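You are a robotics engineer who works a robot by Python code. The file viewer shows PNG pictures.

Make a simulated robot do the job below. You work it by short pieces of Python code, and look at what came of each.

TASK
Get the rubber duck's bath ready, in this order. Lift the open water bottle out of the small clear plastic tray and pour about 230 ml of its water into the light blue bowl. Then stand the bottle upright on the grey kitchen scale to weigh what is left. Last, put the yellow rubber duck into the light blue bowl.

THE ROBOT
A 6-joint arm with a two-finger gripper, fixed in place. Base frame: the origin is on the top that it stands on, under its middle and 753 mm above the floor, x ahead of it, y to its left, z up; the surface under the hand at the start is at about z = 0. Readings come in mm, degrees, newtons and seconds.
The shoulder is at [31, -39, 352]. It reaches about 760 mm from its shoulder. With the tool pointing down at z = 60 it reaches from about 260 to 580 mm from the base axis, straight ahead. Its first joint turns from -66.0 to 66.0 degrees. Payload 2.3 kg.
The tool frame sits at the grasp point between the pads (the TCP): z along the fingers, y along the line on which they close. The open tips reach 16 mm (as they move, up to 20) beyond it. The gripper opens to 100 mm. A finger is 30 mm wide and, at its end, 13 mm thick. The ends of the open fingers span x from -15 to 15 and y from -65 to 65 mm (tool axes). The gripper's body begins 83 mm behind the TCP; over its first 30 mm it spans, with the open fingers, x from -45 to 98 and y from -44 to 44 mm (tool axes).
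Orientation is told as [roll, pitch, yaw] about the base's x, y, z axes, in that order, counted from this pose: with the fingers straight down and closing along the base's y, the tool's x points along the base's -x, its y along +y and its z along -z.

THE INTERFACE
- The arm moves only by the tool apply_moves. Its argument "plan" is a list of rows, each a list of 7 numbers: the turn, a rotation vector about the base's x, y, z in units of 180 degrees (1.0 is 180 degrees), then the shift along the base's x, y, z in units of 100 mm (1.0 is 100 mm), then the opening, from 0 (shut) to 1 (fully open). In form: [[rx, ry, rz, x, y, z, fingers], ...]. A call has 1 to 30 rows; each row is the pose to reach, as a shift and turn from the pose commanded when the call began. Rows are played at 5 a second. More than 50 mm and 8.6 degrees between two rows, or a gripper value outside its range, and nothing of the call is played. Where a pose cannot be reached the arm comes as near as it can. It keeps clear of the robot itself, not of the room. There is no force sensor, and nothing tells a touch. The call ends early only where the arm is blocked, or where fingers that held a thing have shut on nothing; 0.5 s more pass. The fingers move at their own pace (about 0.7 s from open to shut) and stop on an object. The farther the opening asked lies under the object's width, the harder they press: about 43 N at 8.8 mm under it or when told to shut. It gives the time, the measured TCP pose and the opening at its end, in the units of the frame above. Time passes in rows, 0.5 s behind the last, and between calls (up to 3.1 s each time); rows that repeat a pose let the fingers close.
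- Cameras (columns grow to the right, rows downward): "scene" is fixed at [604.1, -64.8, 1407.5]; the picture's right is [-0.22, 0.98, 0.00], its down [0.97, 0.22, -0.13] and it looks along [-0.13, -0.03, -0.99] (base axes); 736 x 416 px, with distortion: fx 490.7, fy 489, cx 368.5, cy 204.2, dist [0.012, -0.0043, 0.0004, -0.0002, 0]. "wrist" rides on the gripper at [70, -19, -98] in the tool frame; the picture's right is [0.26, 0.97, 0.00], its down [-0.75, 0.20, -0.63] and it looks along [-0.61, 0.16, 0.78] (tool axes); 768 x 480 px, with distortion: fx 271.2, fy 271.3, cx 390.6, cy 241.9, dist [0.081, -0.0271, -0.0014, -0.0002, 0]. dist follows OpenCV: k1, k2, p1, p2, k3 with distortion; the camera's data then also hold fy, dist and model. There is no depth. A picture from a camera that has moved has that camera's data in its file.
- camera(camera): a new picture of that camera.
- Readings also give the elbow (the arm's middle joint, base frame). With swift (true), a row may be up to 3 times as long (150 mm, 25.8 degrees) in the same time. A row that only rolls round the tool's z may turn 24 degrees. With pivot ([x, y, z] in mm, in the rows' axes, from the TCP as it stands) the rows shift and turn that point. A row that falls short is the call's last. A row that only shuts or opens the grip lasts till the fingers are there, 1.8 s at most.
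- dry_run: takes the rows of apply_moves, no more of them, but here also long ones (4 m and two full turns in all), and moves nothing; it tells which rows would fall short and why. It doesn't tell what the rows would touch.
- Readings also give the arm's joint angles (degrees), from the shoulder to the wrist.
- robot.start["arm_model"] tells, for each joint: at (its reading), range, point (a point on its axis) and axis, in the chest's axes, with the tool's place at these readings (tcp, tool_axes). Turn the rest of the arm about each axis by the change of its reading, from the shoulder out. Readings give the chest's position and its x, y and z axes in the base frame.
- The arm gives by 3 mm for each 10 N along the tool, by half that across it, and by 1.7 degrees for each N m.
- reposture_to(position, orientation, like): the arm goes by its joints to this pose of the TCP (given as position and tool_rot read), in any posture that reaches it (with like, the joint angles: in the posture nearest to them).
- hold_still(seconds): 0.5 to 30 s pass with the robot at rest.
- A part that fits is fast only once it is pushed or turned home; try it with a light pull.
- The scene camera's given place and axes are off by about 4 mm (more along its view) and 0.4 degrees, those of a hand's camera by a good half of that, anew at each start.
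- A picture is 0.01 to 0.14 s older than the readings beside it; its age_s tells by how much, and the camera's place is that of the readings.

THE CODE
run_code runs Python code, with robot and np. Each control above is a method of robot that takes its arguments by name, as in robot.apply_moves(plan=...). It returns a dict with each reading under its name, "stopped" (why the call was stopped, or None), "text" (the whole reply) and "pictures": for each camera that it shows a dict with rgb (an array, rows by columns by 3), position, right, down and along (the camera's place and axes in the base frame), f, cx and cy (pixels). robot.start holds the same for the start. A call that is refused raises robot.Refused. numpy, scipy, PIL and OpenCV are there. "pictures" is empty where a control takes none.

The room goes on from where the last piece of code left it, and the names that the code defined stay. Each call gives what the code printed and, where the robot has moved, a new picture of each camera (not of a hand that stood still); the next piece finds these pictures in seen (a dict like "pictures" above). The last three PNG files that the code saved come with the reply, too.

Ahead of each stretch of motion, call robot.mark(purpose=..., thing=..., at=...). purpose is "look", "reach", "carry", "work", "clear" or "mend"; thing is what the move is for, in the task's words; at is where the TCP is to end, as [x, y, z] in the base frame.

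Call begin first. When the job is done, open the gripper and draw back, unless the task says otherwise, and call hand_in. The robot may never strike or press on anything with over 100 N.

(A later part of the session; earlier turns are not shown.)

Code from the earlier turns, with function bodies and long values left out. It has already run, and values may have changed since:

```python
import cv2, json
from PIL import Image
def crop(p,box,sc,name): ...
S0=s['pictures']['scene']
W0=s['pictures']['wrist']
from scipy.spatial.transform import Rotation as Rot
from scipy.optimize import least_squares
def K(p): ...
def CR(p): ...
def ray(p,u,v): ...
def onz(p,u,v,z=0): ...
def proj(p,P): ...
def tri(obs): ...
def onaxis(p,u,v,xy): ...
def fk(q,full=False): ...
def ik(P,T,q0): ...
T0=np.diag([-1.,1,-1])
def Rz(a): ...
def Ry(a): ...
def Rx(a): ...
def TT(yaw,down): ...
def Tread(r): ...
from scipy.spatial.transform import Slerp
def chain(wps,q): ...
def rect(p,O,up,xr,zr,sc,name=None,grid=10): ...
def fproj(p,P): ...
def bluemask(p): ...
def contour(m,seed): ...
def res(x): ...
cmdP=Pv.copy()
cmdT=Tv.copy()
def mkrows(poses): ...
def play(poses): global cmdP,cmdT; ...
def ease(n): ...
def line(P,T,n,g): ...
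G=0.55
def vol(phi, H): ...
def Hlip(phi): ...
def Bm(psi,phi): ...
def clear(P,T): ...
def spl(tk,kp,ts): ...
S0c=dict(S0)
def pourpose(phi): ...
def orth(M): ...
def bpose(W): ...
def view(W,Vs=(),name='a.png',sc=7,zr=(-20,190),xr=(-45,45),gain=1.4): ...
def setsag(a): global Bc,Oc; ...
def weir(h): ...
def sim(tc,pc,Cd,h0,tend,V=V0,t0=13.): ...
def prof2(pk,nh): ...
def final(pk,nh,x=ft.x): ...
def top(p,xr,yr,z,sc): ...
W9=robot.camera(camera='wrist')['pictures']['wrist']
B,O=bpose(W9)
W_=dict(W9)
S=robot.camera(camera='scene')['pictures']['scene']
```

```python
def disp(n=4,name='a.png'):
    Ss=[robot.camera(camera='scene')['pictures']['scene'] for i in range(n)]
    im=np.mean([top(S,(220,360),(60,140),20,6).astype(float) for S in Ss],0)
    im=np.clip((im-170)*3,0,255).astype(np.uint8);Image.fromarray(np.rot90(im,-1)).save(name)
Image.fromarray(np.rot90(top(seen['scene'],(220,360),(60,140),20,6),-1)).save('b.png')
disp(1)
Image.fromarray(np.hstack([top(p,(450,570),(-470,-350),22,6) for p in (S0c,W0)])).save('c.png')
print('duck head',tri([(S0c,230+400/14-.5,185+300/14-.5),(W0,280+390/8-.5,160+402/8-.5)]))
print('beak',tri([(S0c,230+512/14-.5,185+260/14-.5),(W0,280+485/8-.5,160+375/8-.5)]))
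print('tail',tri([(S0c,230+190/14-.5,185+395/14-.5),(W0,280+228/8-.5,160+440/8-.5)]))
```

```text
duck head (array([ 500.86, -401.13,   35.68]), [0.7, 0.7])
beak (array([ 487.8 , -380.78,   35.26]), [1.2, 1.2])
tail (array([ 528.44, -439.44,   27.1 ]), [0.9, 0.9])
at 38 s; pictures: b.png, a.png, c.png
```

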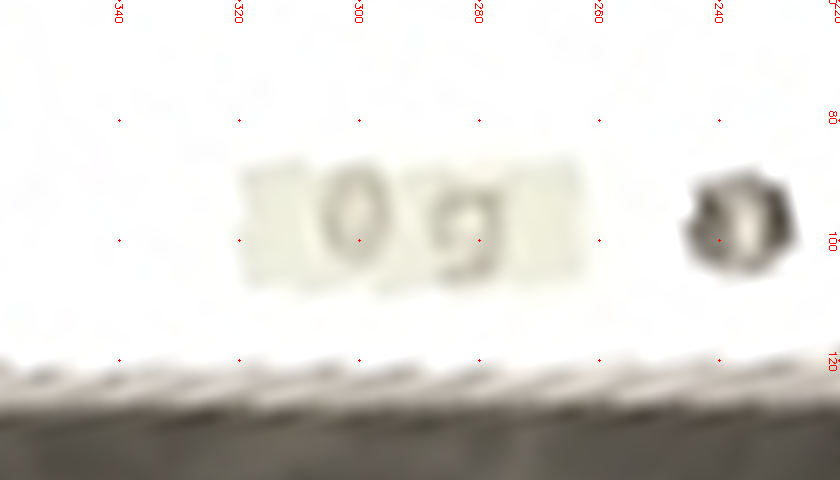

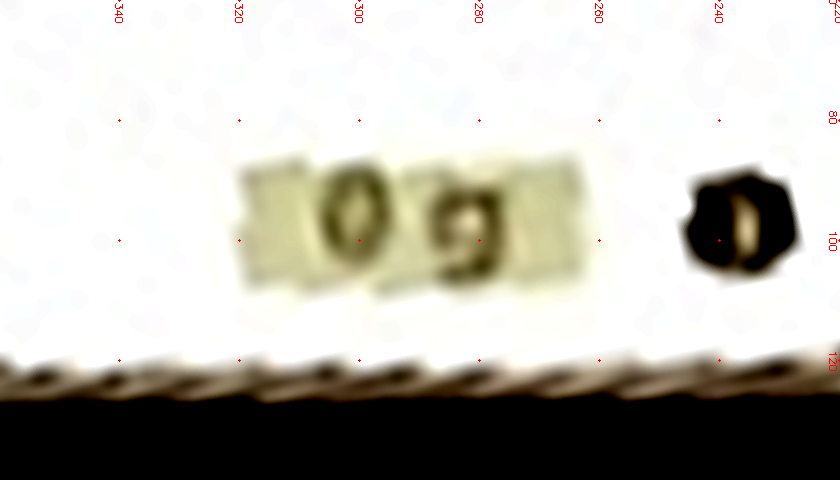

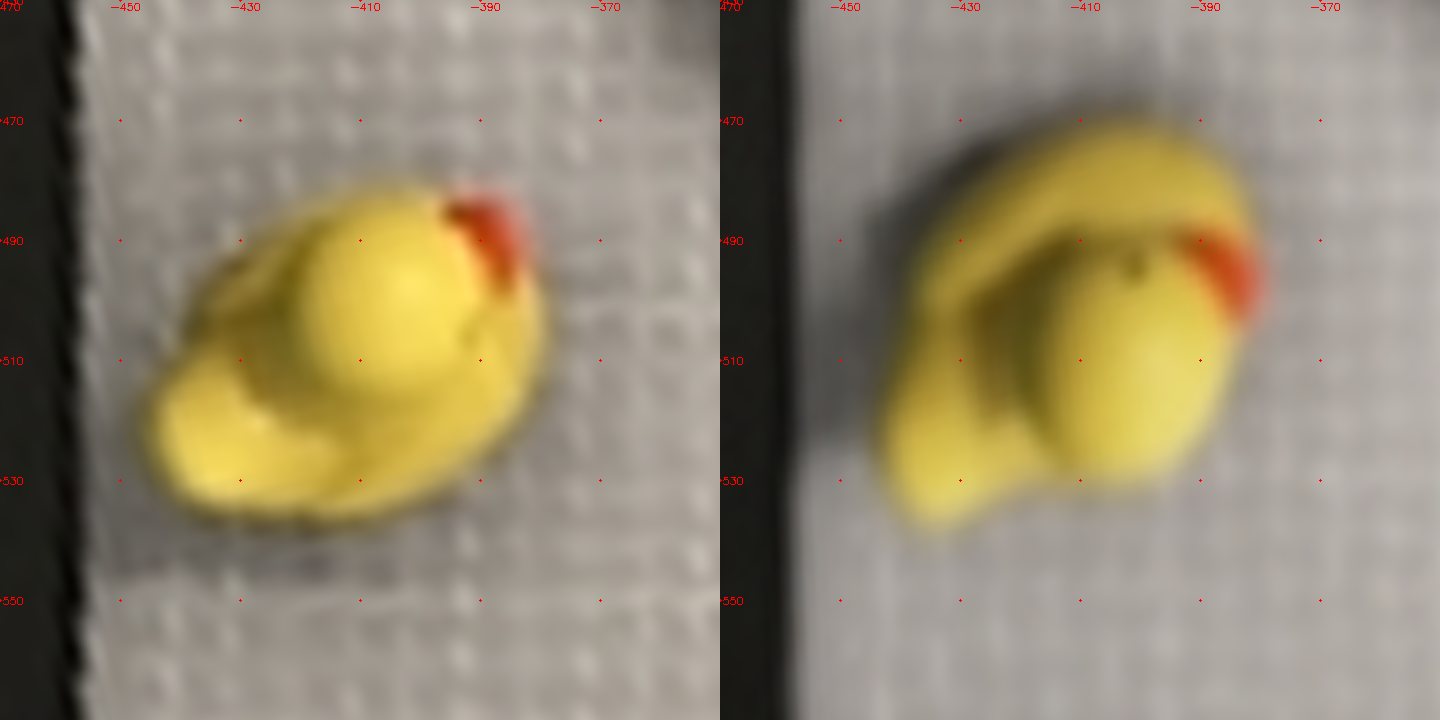

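```python
W10=seen['wrist']
def edges(p,z,ys):
    xs=np.arange(190,390,.1);out=[]
    for y in ys:
        uv=fproj(p,np.c_[xs,xs*0+y,xs*0+z]).astype(np.float32)
        v=cv2.remap(p['rgb'].mean(2).astype(np.float32),uv[None,:,0],uv[None,:,1],cv2.INTER_LINEAR)[0]
        v=(v/255)**2.2
        g=np.gradient(cv2.GaussianBlur(v[None],(0,0),8)[0]);out.append((xs[np.argmax(g[:300])],xs[1700+np.argmin(g[1700:])]))
    o=np.median(out,0);return o,o[1]-o[0]
for p in (W0,W9,W10): print(edges(p,20,np.arange(25,80,3)),p['position'])
Image.fromarray(np.hstack([top(p,(100,460),(-20,160),0,3) for p in (W0,W10)])).save('a.png')
```

```text
(array([206. , 369.9]), np.float64(163.89999999999065)) [ 196.6 -355.8  482.7]
(array([209.6, 370.5]), np.float64(160.89999999999088)) [ 266.7 -114.6  141. ]
(array([208.8, 370.2]), np.float64(161.39999999999083)) [ 266.5 -114.3  127.7]
at 38 s; pictures: a.png
```

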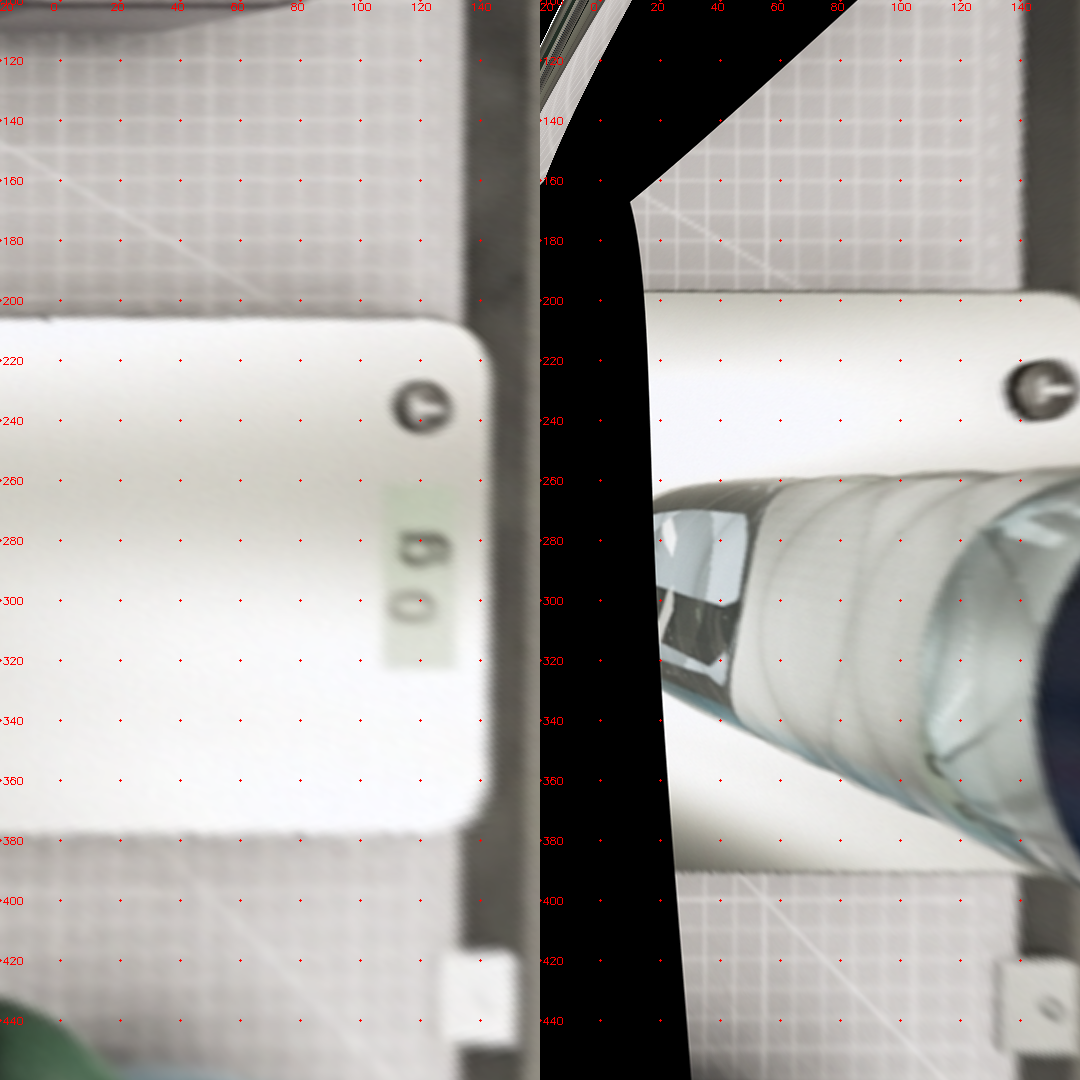

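```python
robot.mark(purpose="carry",thing="water bottle to the grey kitchen scale",at=[290,4,113])
r=play(line([290,4,112.8],cmdT,2,G))
disp(1)
```

```text
38.7 [290.7, 3.3, 116.6] [-2.4, -50.0, 71.6] 60.5 [32.7, 56.7, 0.0, 138.5, -88.1, -48.8, -22.1] None cmd [290.    4.  112.8] [ -2.02 -49.98  71.55] []
at 39 s; pictures: scene, wrist, a.png
```

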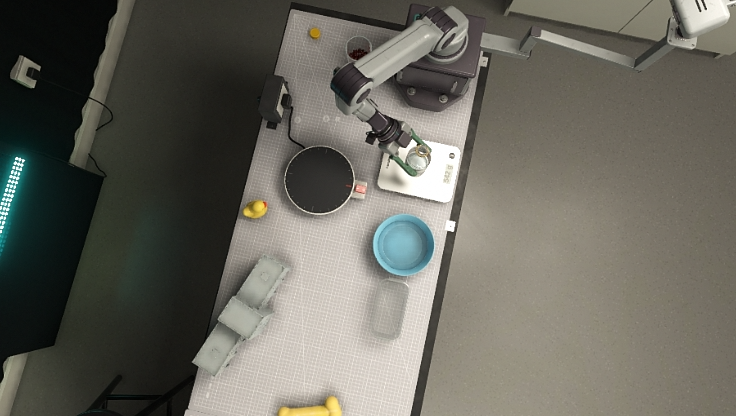

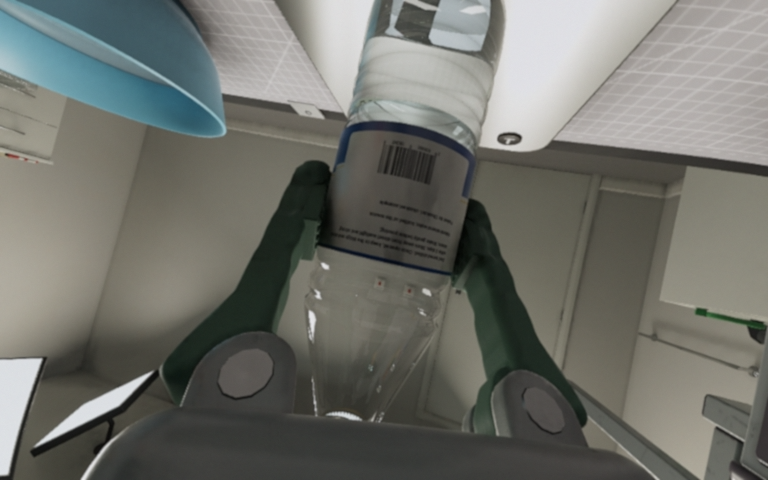

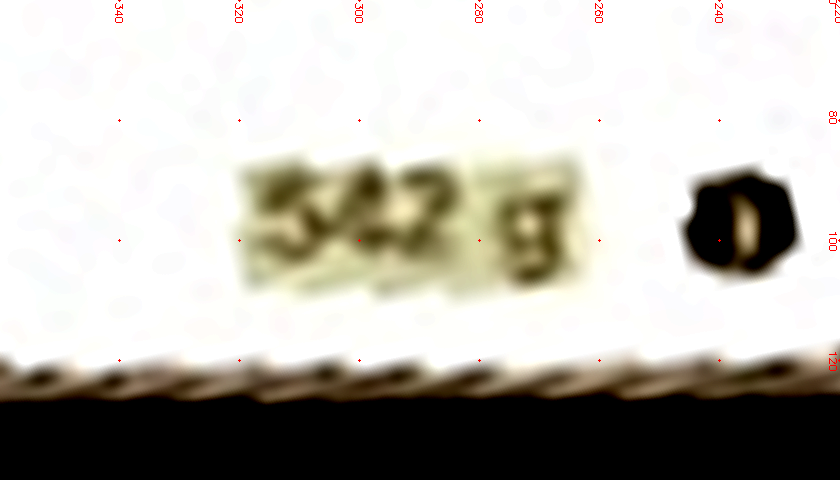

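```python
Pr=np.array([290,4,0.])-85*(Rz(70)@[1,0,0])+[0,0,175]
robot.mark(purpose="clear",thing="water bottle on the grey kitchen scale",at=Pr.round(1).tolist())
ps=[(cmdP+[0,0,dz],cmdT,g) for dz,g in [(0.5,.68),(1.5,.85),(2.5,1)]]
P0_=ps[-1][0];sl=Slerp([0,1],Rot.from_matrix([cmdT,TT(66,44)]))
ps+=[(P0_*(1-s)+Pr*s,sl(s).as_matrix(),1) for s in ease(8)]
r=play(ps)
Td=TT(-56,58);Pd=np.array([508.5,-407.5,23]);Ppre=Pd-Td[:,2]*85
qp,e=ik(Ppre,Td,[38,60,0,70,-40,20,50]);print(Ppre,qp,e,ik(Pd,Td,qp))
q0=np.array(r['joint angles'])
for s_ in np.linspace(0,1,11):
    P,T,pts=fk(q0*(1-s_)+qp*s_,True);tips=np.array([P+T@[x,y,20] for x in(-15,15) for y in (-65,65)])
    print(P.round(0),(P+T@[98,0,-83]).round(0),tips[:,2].min().round(),(np.hypot(tips[:,0]-290,tips[:,1]-5).min()-32).round())
disp(2)
```

```text
41.6 [262.4, -76.2, 178.1] [0.0, -46.3, 66.1] 99.7 [47.5, 39.2, 0.0, 138.3, -115.7, -47.3, 3.1] None cmd [260.93 -75.87 175.  ] [ -0. -46.  66.] []
[ 483.31 -370.16   95.08] [ 33.46  65.78   0.    76.02 -55.45  14.28  73.99] 2.9785017114222086e-13 (array([ 35.28,  85.54,   0.  ,  47.26, -33.29,  19.97,  49.47]), np.float64(1.660683356407713e-11))
[262. -76. 177.] [ 211. -193.  164.] 153.0 51.0
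[ 297. -116.  153.] [ 225. -223.  155.] 127.0 41.0
[ 329. -157.  134.] [ 238. -247.  148.] 109.0 68.0
[ 359. -197.  120.] [ 253. -265.  143.] 94.0 113.0
[ 386. -235.  110.] [ 268. -278.  139.] 82.0 163.0
[ 410. -269.  104.] [ 286. -284.  134.] 74.0 206.0
[ 430. -300.  101.] [ 306. -287.  130.] 69.0 248.0
[ 448. -325.   99.] [ 329. -285.  125.] 67.0 289.0
[ 462. -346.   98.] [ 354. -280.  121.] 67.0 326.0
[ 474. -361.   97.] [ 382. -273.  117.] 68.0 358.0
[ 483. -370.   95.] [ 412. -265.  114.] 70.0 385.0
at 42 s; pictures: scene, wrist, a.png
```

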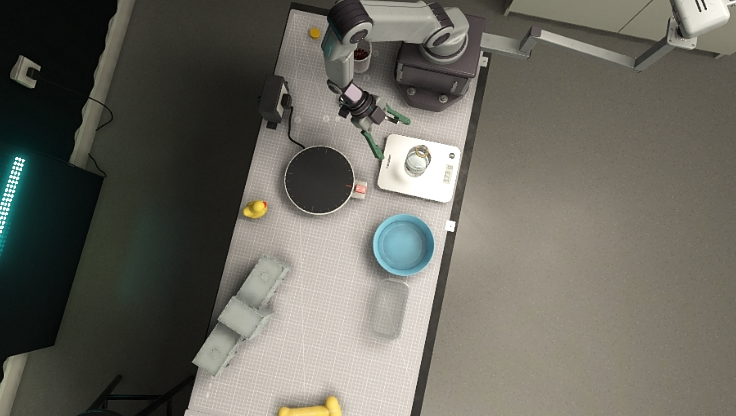

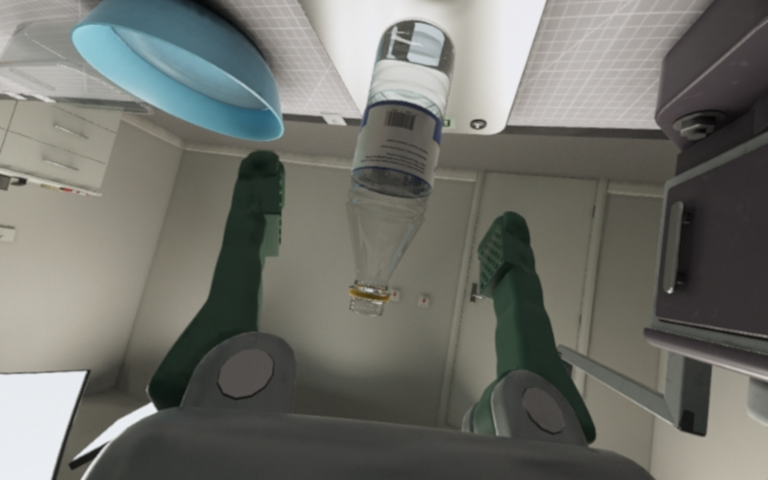

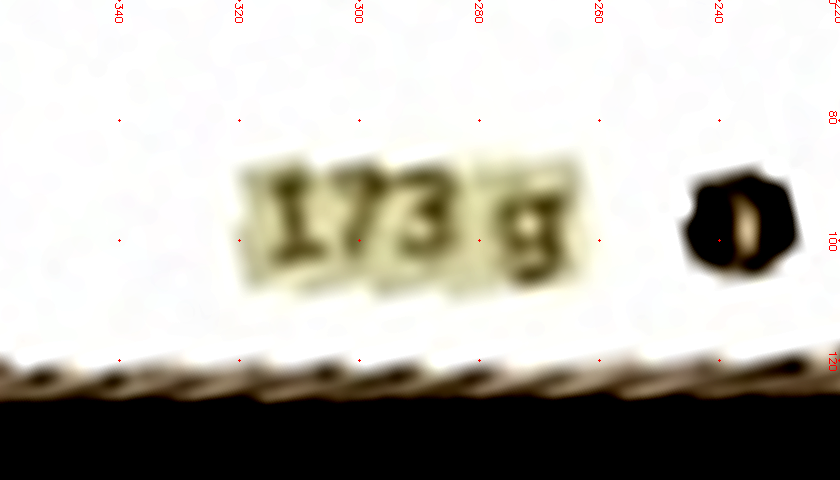

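```python
Ppre=Pd-Td[:,2]*100;Tpre=TT(-56,60)
qp,e=ik(Ppre,Tpre,qp)
robot.mark(purpose="reach",thing="yellow rubber duck",at=Pd.tolist())
r=robot.reposture_to(position=Ppre.tolist(),orientation=[0,-30,-56],like=qp.round(1).tolist())
cmdP=Ppre.copy();cmdT=Tpre.copy();print(r['text'],Ppre)
disp(1)
```

```text
clock: 44.4
position: [479.9, -363.4, 107.4]
tool_rot: [-0.4, -29.9, -55.8]
grip_width: 99.7
joint angles: [33.2, 63.3, 0.0, 76.9, -44.1, 16.4, 62.9]
elbow: [275.4, -178.3, 462.0]
chest position: [1.1, 0.3, 352.5]
chest axes: [[1.0, 0.0, 0.0], [0.0, 1.0, 0.0], [0.0, 0.0, 1.0]] [ 478.87 -363.57  107.8 ]
at 44 s; pictures: scene, wrist, a.png
```

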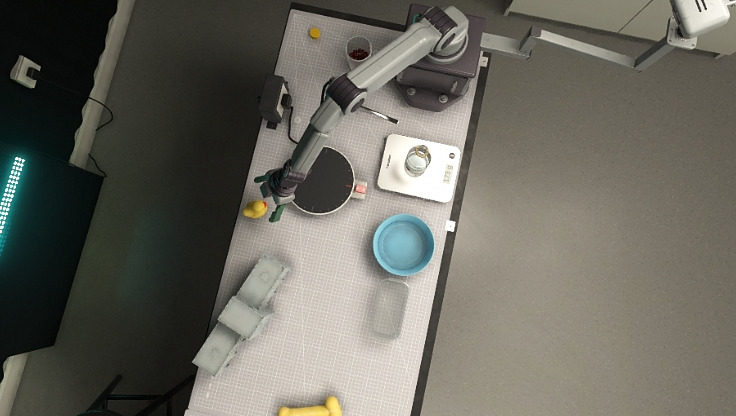

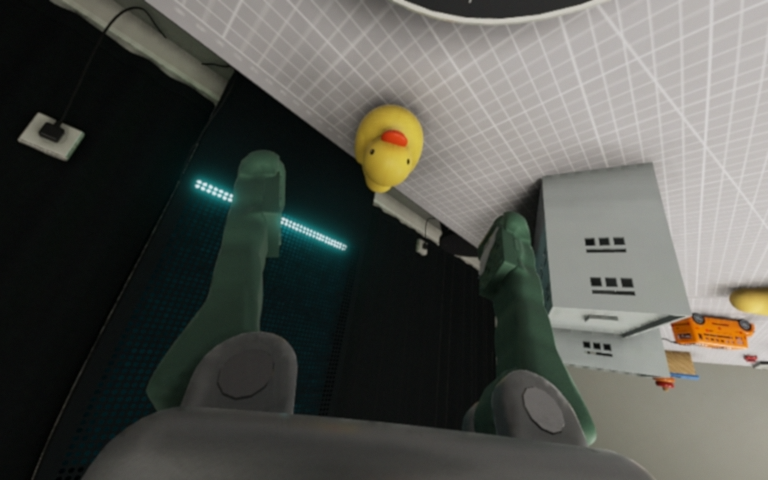

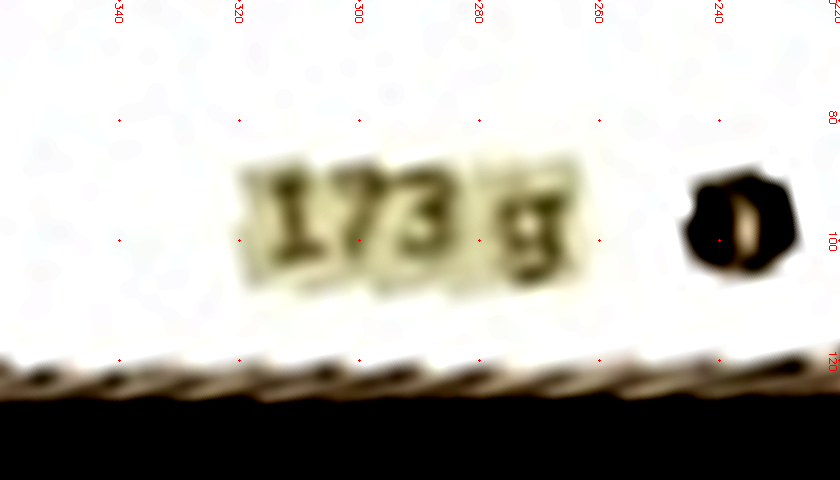

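```python
W11=seen['wrist'];print(W11['position'])
crop(W11,(330,85,450,205),8,'a.png')
print('head',tri([(S0c,230+400/14-.5,185+300/14-.5),(W0,280+390/8-.5,160+402/8-.5),(W11,388,162)]))
for z in (12,16,20):
    a,b=onz(W11,356,133,z),onz(W11,423,147,z);print(z,(a+b)/2,np.linalg.norm(a-b))
print('beak',onz(W11,395,137,35),'tail',onz(W11,378,191,31))
for z in (30,36,42,48):
    c=onz(S0c,319.3,180,z);R_=np.linalg.norm(onz(S0c,354.5,180,z)-c);print(z,c,R_,[np.linalg.norm(onz(W11,*q,z)-c).round(1) for q in[(400,4),(495,25),(600,4)]])
T5=Rot.from_euler('xyz',[-89,-1.3,60],degrees=True).as_matrix()@T0
cc=[T5.T@(onz(S0c,300+u/8-.5,180+v/8-.5,141)-[539.9,-117.8,122.5]) for u,v in [(425,35),(425,97),(525,100),(505,35),(350,495),(385,525),(420,535)]]
print(np.array(cc));print([(23+(TT(-56,63)@c)[2]).round(1) for c in cc])
print(ik(Pd,TT(-56,63),r['joint angles']))
```

```text
[ 403.2 -282.2  157.7]
head (array([ 501.46, -400.47,   37.57]), [0.9, 1.8, 2.1])
12 [ 508.02 -407.28   12.  ] 50.937070527649155
16 [ 505.14 -403.85   16.  ] 49.53866090437808
20 [ 502.26 -400.41   20.  ] 48.14025128110701
beak [ 491.35 -383.04   35.  ] tail [ 532.5  -441.05   31.  ]
30 [ 389.6 -252.    30. ] 100.25938428441097 [np.float64(102.5), np.float64(104.6), np.float64(106.1)]
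36 [ 390.52 -251.17   36.  ] 99.82268279206504 [np.float64(99.5), np.float64(100.8), np.float64(101.5)]
42 [ 391.44 -250.33   42.  ] 99.3859812997192 [np.float64(96.5), np.float64(97.0), np.float64(97.0)]
48 [ 392.36 -249.5    48.  ] 98.94927980737332 [np.float64(93.5), np.float64(93.3), np.float64(92.5)]
[[  97.98  -18.84 -108.16]
 [  83.93  -18.79  -93.11]
 [  59.32  -17.85 -114.55]
 [  78.79  -18.1  -125.94]
 [  12.83  -19.12   18.42]
 [  -2.04  -18.77   17.83]
 [ -12.5   -18.44   12.53]]
[np.float64(74.9), np.float64(67.9), np.float64(98.1), np.float64(99.4), np.float64(0.8), np.float64(8.0), np.float64(17.5)]
(array([ 35.86,  88.35,   0.  ,  37.78, -18.45,  29.59,  34.27]), np.float64(5.568016314326604e-10))
at 44 s; pictures: a.png
```

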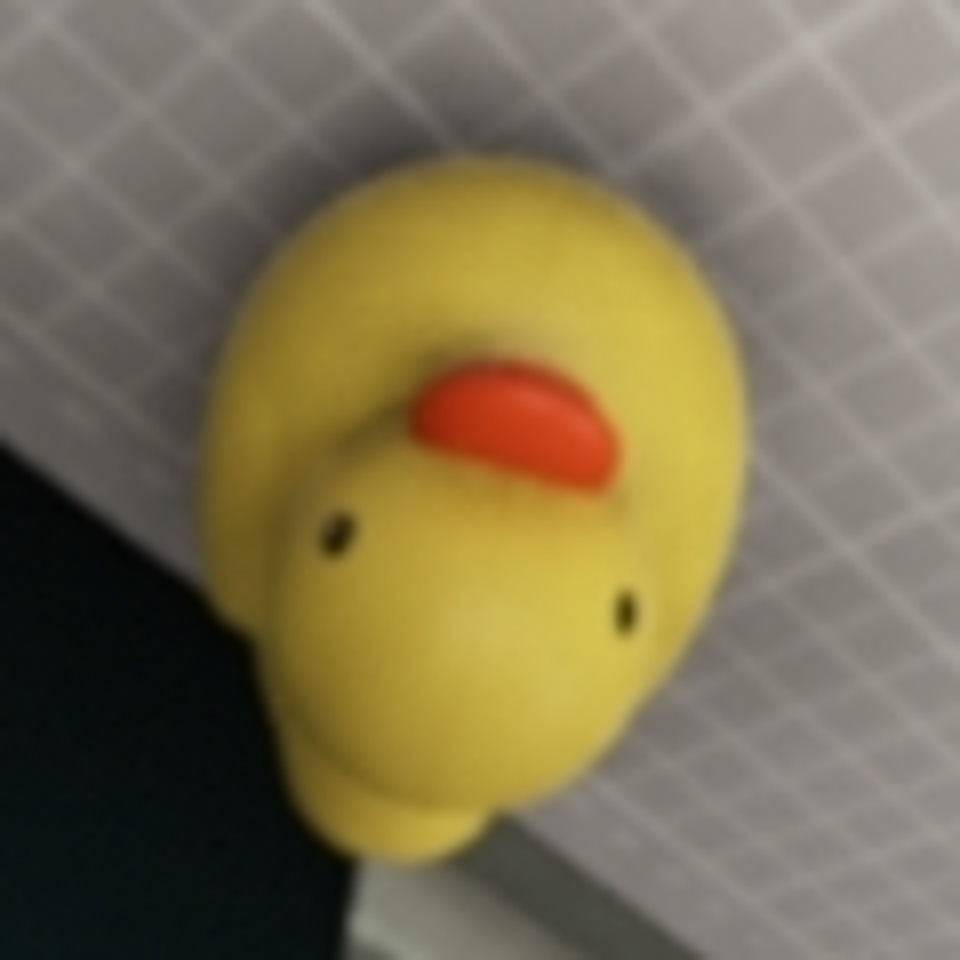

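```python
Pd=np.array([507,-406,26.]);Td=TT(-56,63)
ps=line(Pd,Td,8,.8)
print(robot.dry_run(plan=mkrows(ps))['text'])
robot.mark(purpose="reach",thing="yellow rubber duck",at=Pd.tolist())
r=play(ps)
GD=.41
if r['stopped'] is None: r=play([(cmdP,cmdT,GD)])
```

```text
every row is in reach
46.4 [506.6, -405.8, 26.4] [0.0, -27.1, -56.1] 79.6 [35.7, 86.8, 0.0, 40.5, -19.4, 28.5, 35.5] None cmd [ 507. -406.   26.] [  0. -27. -56.] []
47.2 [506.7, -405.1, 26.5] [0.0, -27.1, -56.1] 41.3 [35.6, 87.0, 0.0, 40.0, -19.3, 28.8, 35.4] None cmd [ 507. -406.   26.] [  0. -27. -56.] []
at 47 s; pictures: scene, wrist
```

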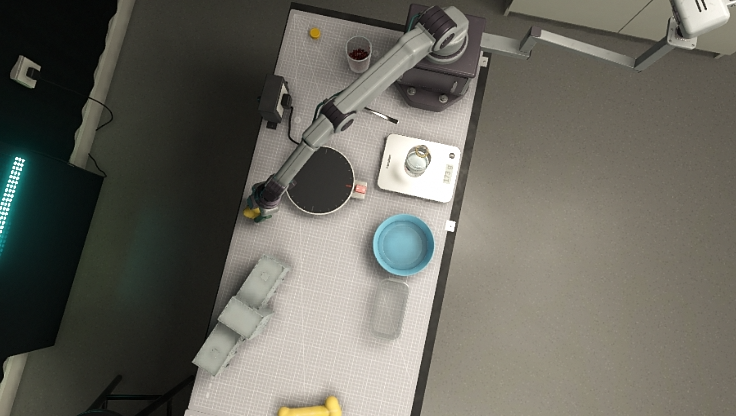

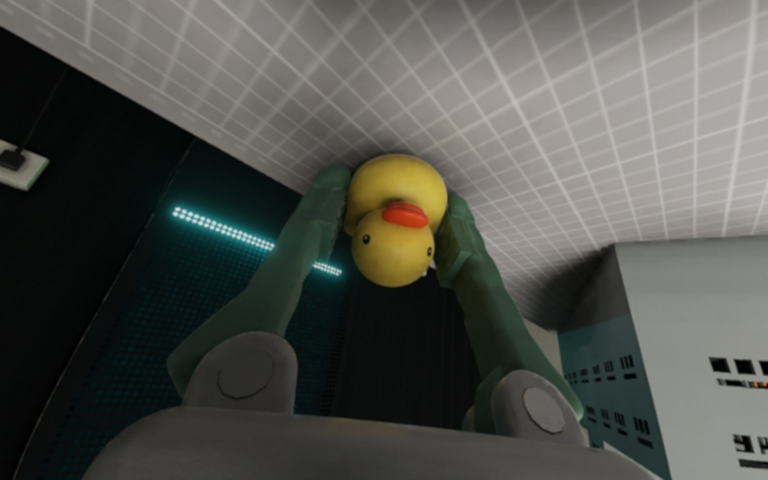

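```python
W12=seen['wrist'];crop(W12,(290,130,510,310),5,'a.png')
tk=[0,1.1,2.2,3.3,4.2,5.6]
kp=np.array([[*cmdP,-56,63],[503,-385,95,-55,63],[508,-250,128,-50,63],[514,-60,128,-43,63],[515,19,98,-40,63],[515,20,42,-40,63]])
path=spl(tk,kp,np.arange(1,29)*.2)
q=r['joint angles']
for k in path:
    T=TT(k[3],k[4]);q,e=ik(k[:3],T,q);P,T,pts=fk(q,True)
    seg=np.vstack([np.linspace(pts[a],pts[b],15) for a,b in[(1,3),(3,4),(4,5)]]+[np.linspace(pts[5],P,15)])
    bt=np.linspace([290,5,20],[290,5,232],20)
    print(k.round(0),q.round(0),np.linalg.norm(seg[:,None]-bt[None],axis=2).min().round(),(P+T@[98,-19,-100]).round())
```

```text
[ 507. -405.   31.  -56.   63.] [ 36.  86.   0.  42. -19.  28.  35.] 209.0 [ 417. -306.   75.]
[ 506. -403.   43.  -56.   63.] [ 36.  83.   0.  46. -20.  27.  36.] 214.0 [ 416. -304.   88.]
[ 505. -399.   59.  -56.   63.] [ 35.  79.   0.  50. -21.  27.  37.] 220.0 [ 414. -300.  104.]
[ 504. -394.   76.  -55.   63.] [ 35.  76.   0.  54. -21.  26.  37.] 226.0 [ 413. -296.  121.]
[ 503. -388.   90.  -55.   63.] [ 35.  72.   0.  58. -21.  26.  38.] 231.0 [ 412. -290.  135.]
[ 503. -380.   99.  -55.   63.] [ 34.  70.   0.  61. -22.  25.  39.] 233.0 [ 411. -283.  144.]
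[ 504. -364.  107.  -54.   63.] [ 33.  67.   0.  66. -25.  24.  42.] 236.0 [ 411. -267.  152.]
[ 505. -340.  115.  -53.   63.] [ 30.  64.   0.  72. -28.  22.  47.] 237.0 [ 410. -245.  160.]
[ 506. -311.  122.  -52.   63.] [ 28.  61.   0.  77. -33.  20.  54.] 238.0 [ 409. -217.  166.]
[ 507. -280.  126.  -51.   63.] [ 25.  58.   0.  83. -39.  19.  61.] 238.0 [ 409. -189.  171.]
[ 508. -250.  128.  -50.   63.] [ 22.  56.   0.  87. -45.  18.  69.] 238.0 [ 408. -161.  173.]
[ 509. -218.  128.  -49.   63.] [ 18.  55.   0.  91. -51.  17.  78.] 229.0 [ 407. -130.  173.]
[ 510. -180.  128.  -47.   63.] [ 14.  53.   0.  94. -57.  17.  86.] 209.0 [407. -95. 173.]
[ 512. -141.  128.  -46.   63.] [  9.  53.   0.  96. -61.  18.  94.] 192.0 [406. -59. 173.]
[ 513. -104.  128.  -45.   63.] [  5.  52.   0.  98. -63.  19.  99.] 181.0 [405. -25. 173.]
[514. -73. 128. -43.  63.] [  1.  52.   0.  99. -64.  20. 102.] 175.0 [404.   5. 173.]
[514. -48. 127. -43.  63.] [ -2.  52.   0.  99. -63.  21. 103.] 173.0 [404.  28. 172.]
[515. -24. 123. -42.  63.] [ -5.  53.   0.  98. -64.  22. 106.] 173.0 [403.  50. 167.]
[515.  -3. 115. -41.  63.] [ -8.  54.   0.  97. -65.  22. 108.] 175.0 [402.  70. 160.]
[515.  13. 106. -40.  63.] [-10.  56.   0.  97. -66.  22. 110.] 177.0 [401.  84. 151.]
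[515.  19.  98. -40.  63.] [-10.  57.   0.  96. -67.  22. 113.] 176.0 [401.  90. 143.]
[515.  19.  90. -40.  63.] [-10.  58.   0.  95. -69.  22. 115.] 173.0 [401.  90. 134.]
[515.  20.  80. -40.  63.] [-10.  60.   0.  95. -71.  22. 117.] 170.0 [401.  90. 124.]
[515.  20.  69. -40.  63.] [-10.  62.   0.  94. -74.  21. 120.] 166.0 [401.  90. 113.]
[515.  20.  59. -40.  63.] [-11.  64.   0.  93. -76.  21. 122.] 163.0 [401.  91. 103.]
[515.  20.  50. -40.  63.] [-11.  65.   0.  92. -78.  21. 124.] 161.0 [401.  91.  95.]
[515.  20.  44. -40.  63.] [-11.  66.   0.  92. -79.  21. 126.] 159.0 [401.  91.  89.]
[515.  20.  42. -40.  63.] [-11.  66.   0.  92. -80.  21. 126.] 158.0 [401.  91.  87.]
at 47 s; pictures: a.png
```

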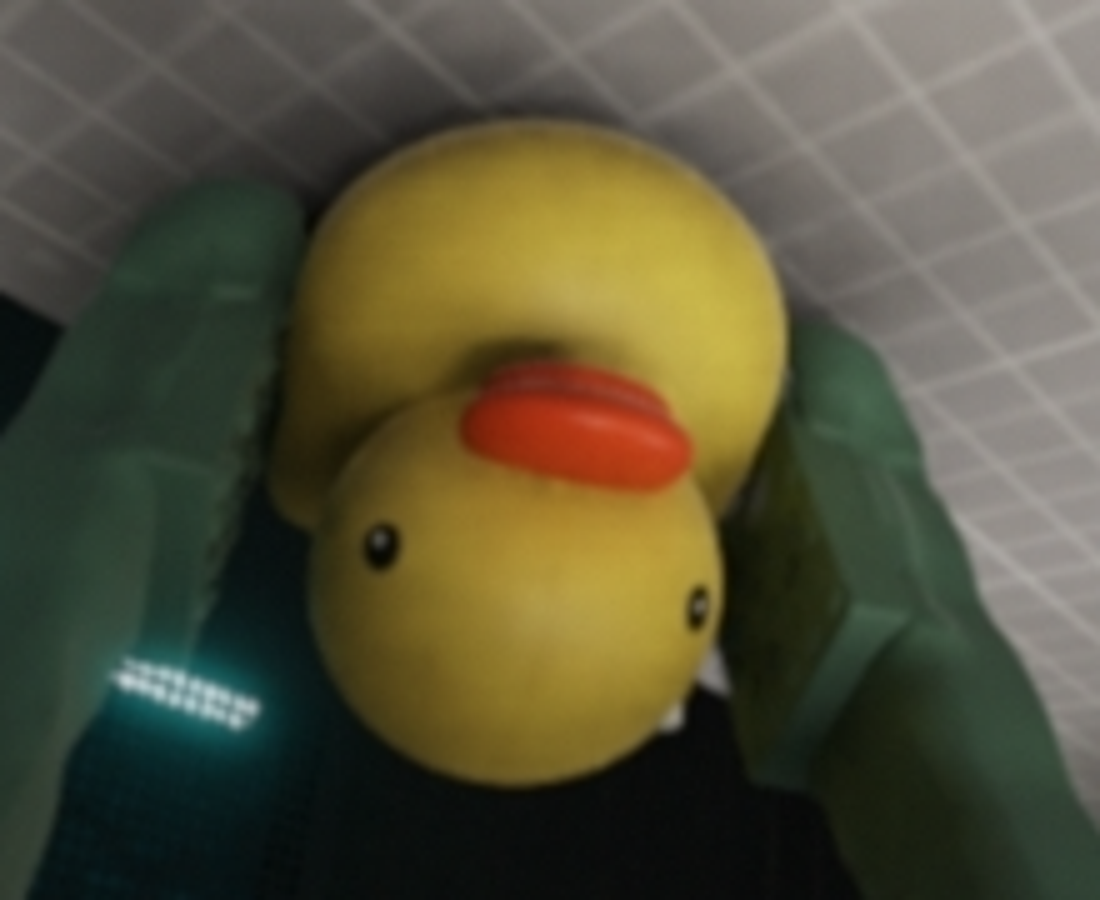

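```python
GD=.37
kp[-1,2]=44
path=spl(tk,kp,np.arange(1,29)*.2)
ps=[(cmdP.copy(),cmdT.copy(),GD)]+[(k[:3],TT(k[3],k[4]),GD) for k in path]
d=robot.dry_run(plan=mkrows(ps))['text'];print(d);assert 'every row' in d
robot.mark(purpose="carry",thing="yellow rubber duck into the light blue bowl",at=[515,20,44])
r=play(ps)
```

```text
every row is in reach
53.6 [516.3, 20.4, 44.9] [0.0, -27.0, -39.9] 37.7 [-10.6, 66.2, 0.0, 91.2, -77.5, 21.2, 123.9] None cmd [515.  20.  44.] [  0. -27. -40.] []
at 54 s; pictures: scene, wrist
```

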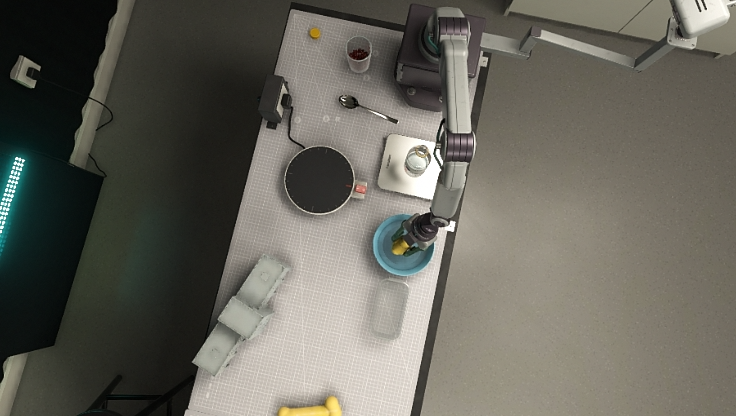

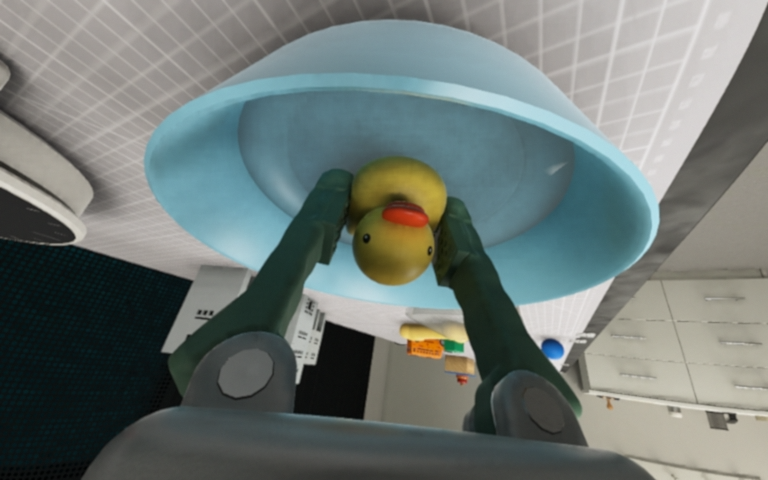

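```python
W13=seen['wrist']
Pe=np.array([505,22,185.])
robot.mark(purpose="clear",thing="yellow rubber duck",at=Pe.tolist())
ps=[(cmdP.copy(),cmdT.copy(),g) for g in (.46,.56,.68)]
up=line(Pe,TT(-40,63),11,.7)
ps+=[(P,T,float(np.interp(P[2],[44,60,110],[.72,.76,1]))) for P,T,g in up]
r=play(ps)
```

```text
57.5 [504.3, 23.4, 184.6] [0.0, -27.1, -40.0] 98.0 [-11.1, 42.7, 0.0, 100.0, -48.6, 28.1, 92.8] None cmd [505.  22. 185.] [  0. -27. -40.] []
at 58 s; pictures: scene, wrist
```

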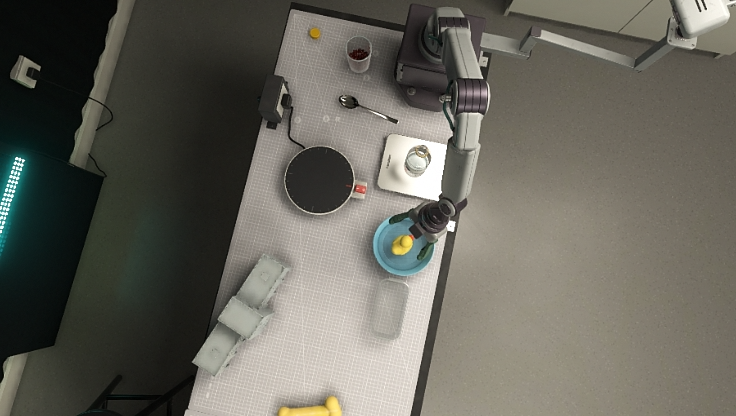

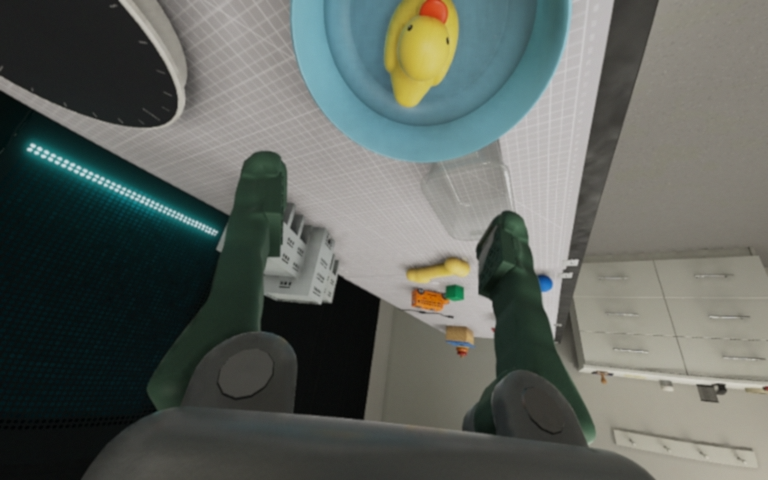

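```python
Sf=robot.camera(camera='scene')['pictures']['scene']
im=np.hstack([S0['rgb'][:,180:500],Sf['rgb'][:,180:500]]);crop(im,(0,0,640,416),3,'a.png')
def circ(p,pts,z):
    P=np.array([onz(p,*q,z) for q in pts]);return least_squares(lambda x:np.hypot(*(P[:,:2]-x[:2]).T)-x[2],[517,18,60]).x
wl=circ(S0c,[(300+u/8-.5,180+v/8-.5) for u,v in[(830,326),(1021,520),(830,717),(637,550),(965,385),(690,655)]],22);print('waterline',wl)
for z in (18,20,22,24,26): print(z,circ(W13,[(246,101),(238,135),(253,178),(285,211),(500,243),(545,218),(574,168),(572,144)],z))
for z in (2,4,6): print('floor',z,circ(W13,[(288,135),(298,176),(300,104),(523,165),(510,200),(517,130)],z))
print(circ(S0c,[(340+u/5-.5,120+v/5-.5) for u,v in[(214,620),(411,625),(315,523),(310,725)]],4))
```

```text
waterline [515.94  20.1   68.37]
18 [529.52  15.92  77.22]
20 [526.89  17.39  75.33]
22 [524.25  18.85  73.45]
24 [521.62  20.32  71.56]
26 [518.99  21.78  69.67]
floor 2 [534.76  13.34  63.52]
floor 4 [532.46  14.62  62.23]
floor 6 [530.15  15.9   60.93]
[514.67  18.15  56.97]
at 58 s; pictures: a.png
```

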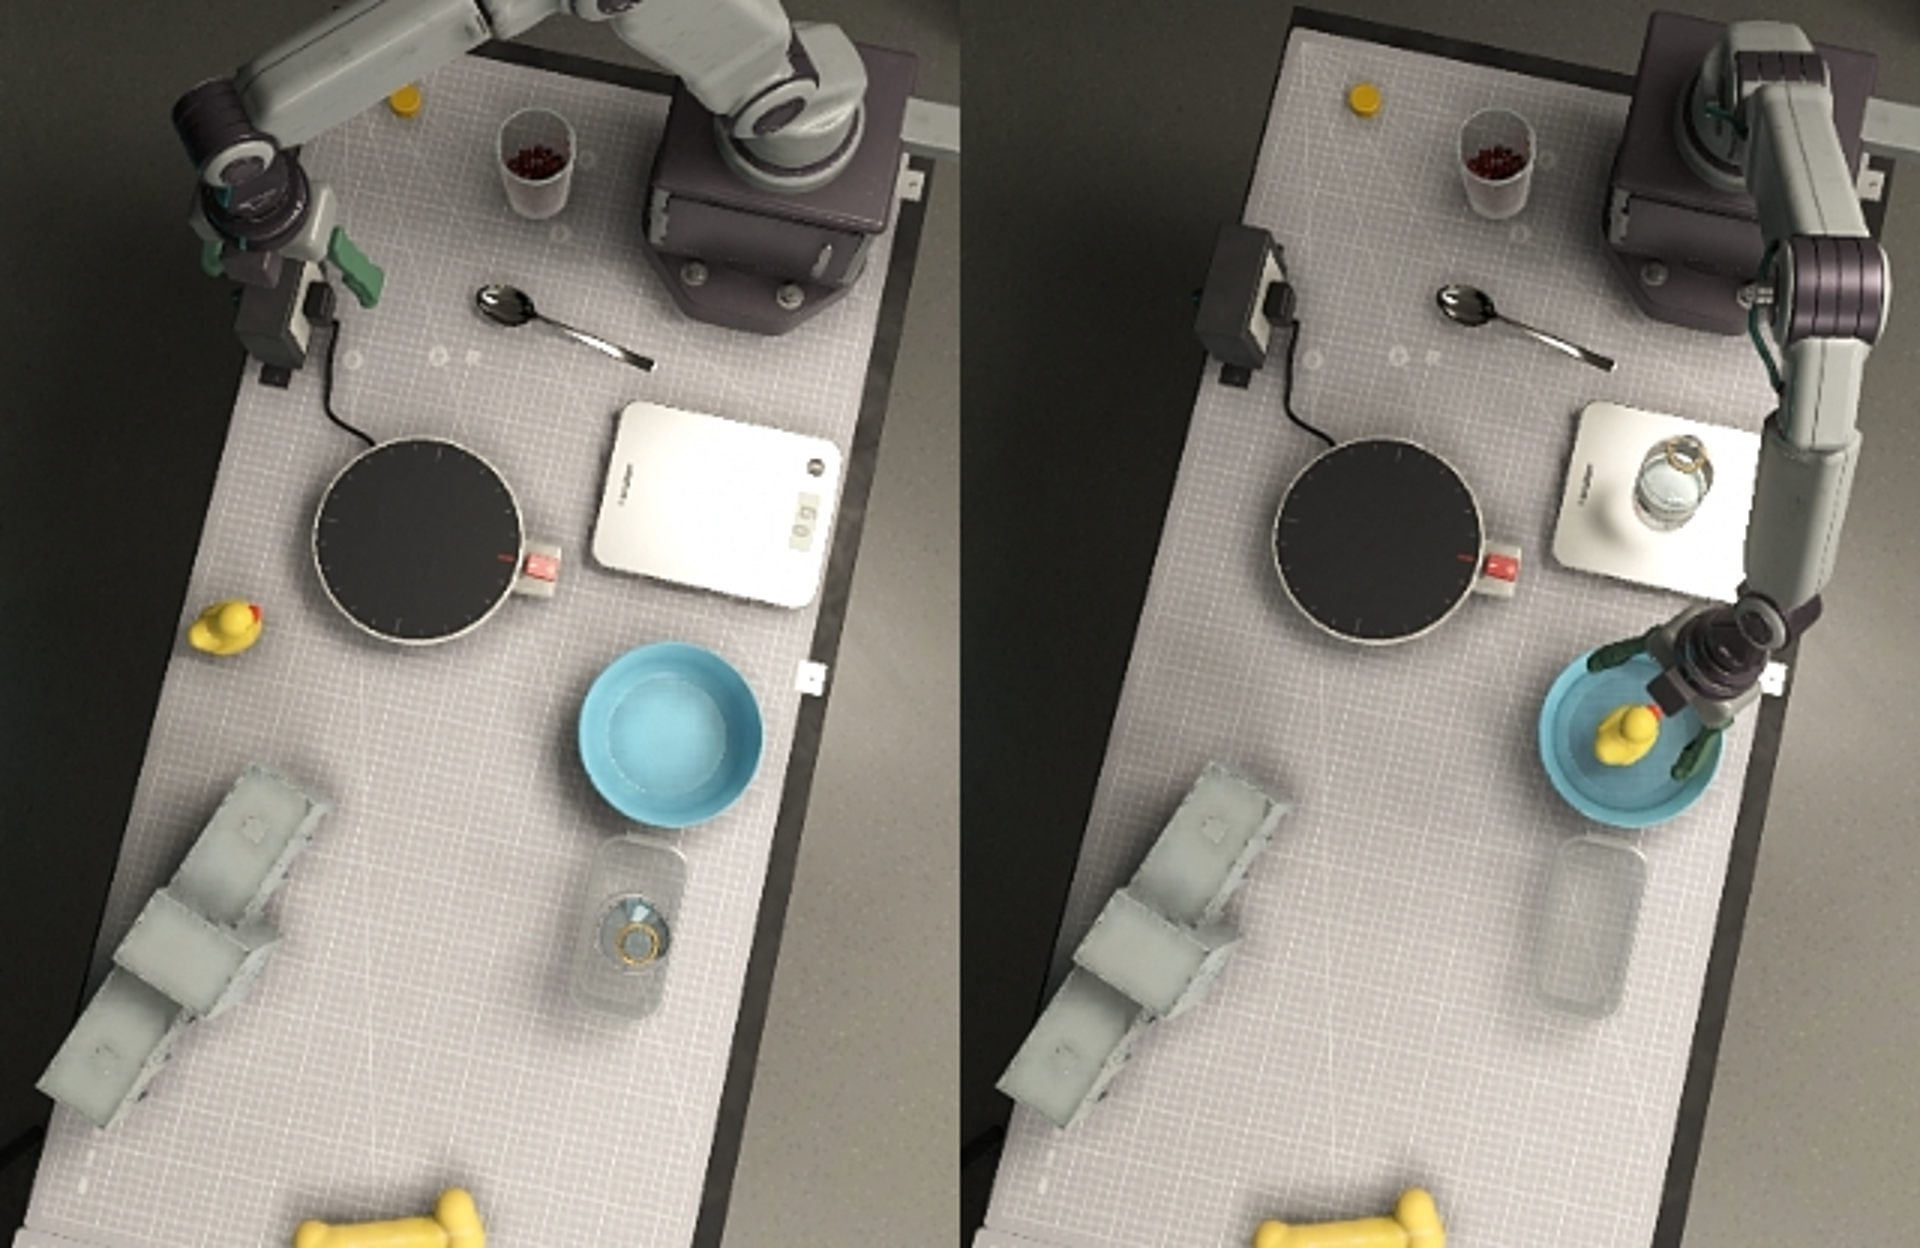

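Request:
hand_in()

```text
Handed in.
```

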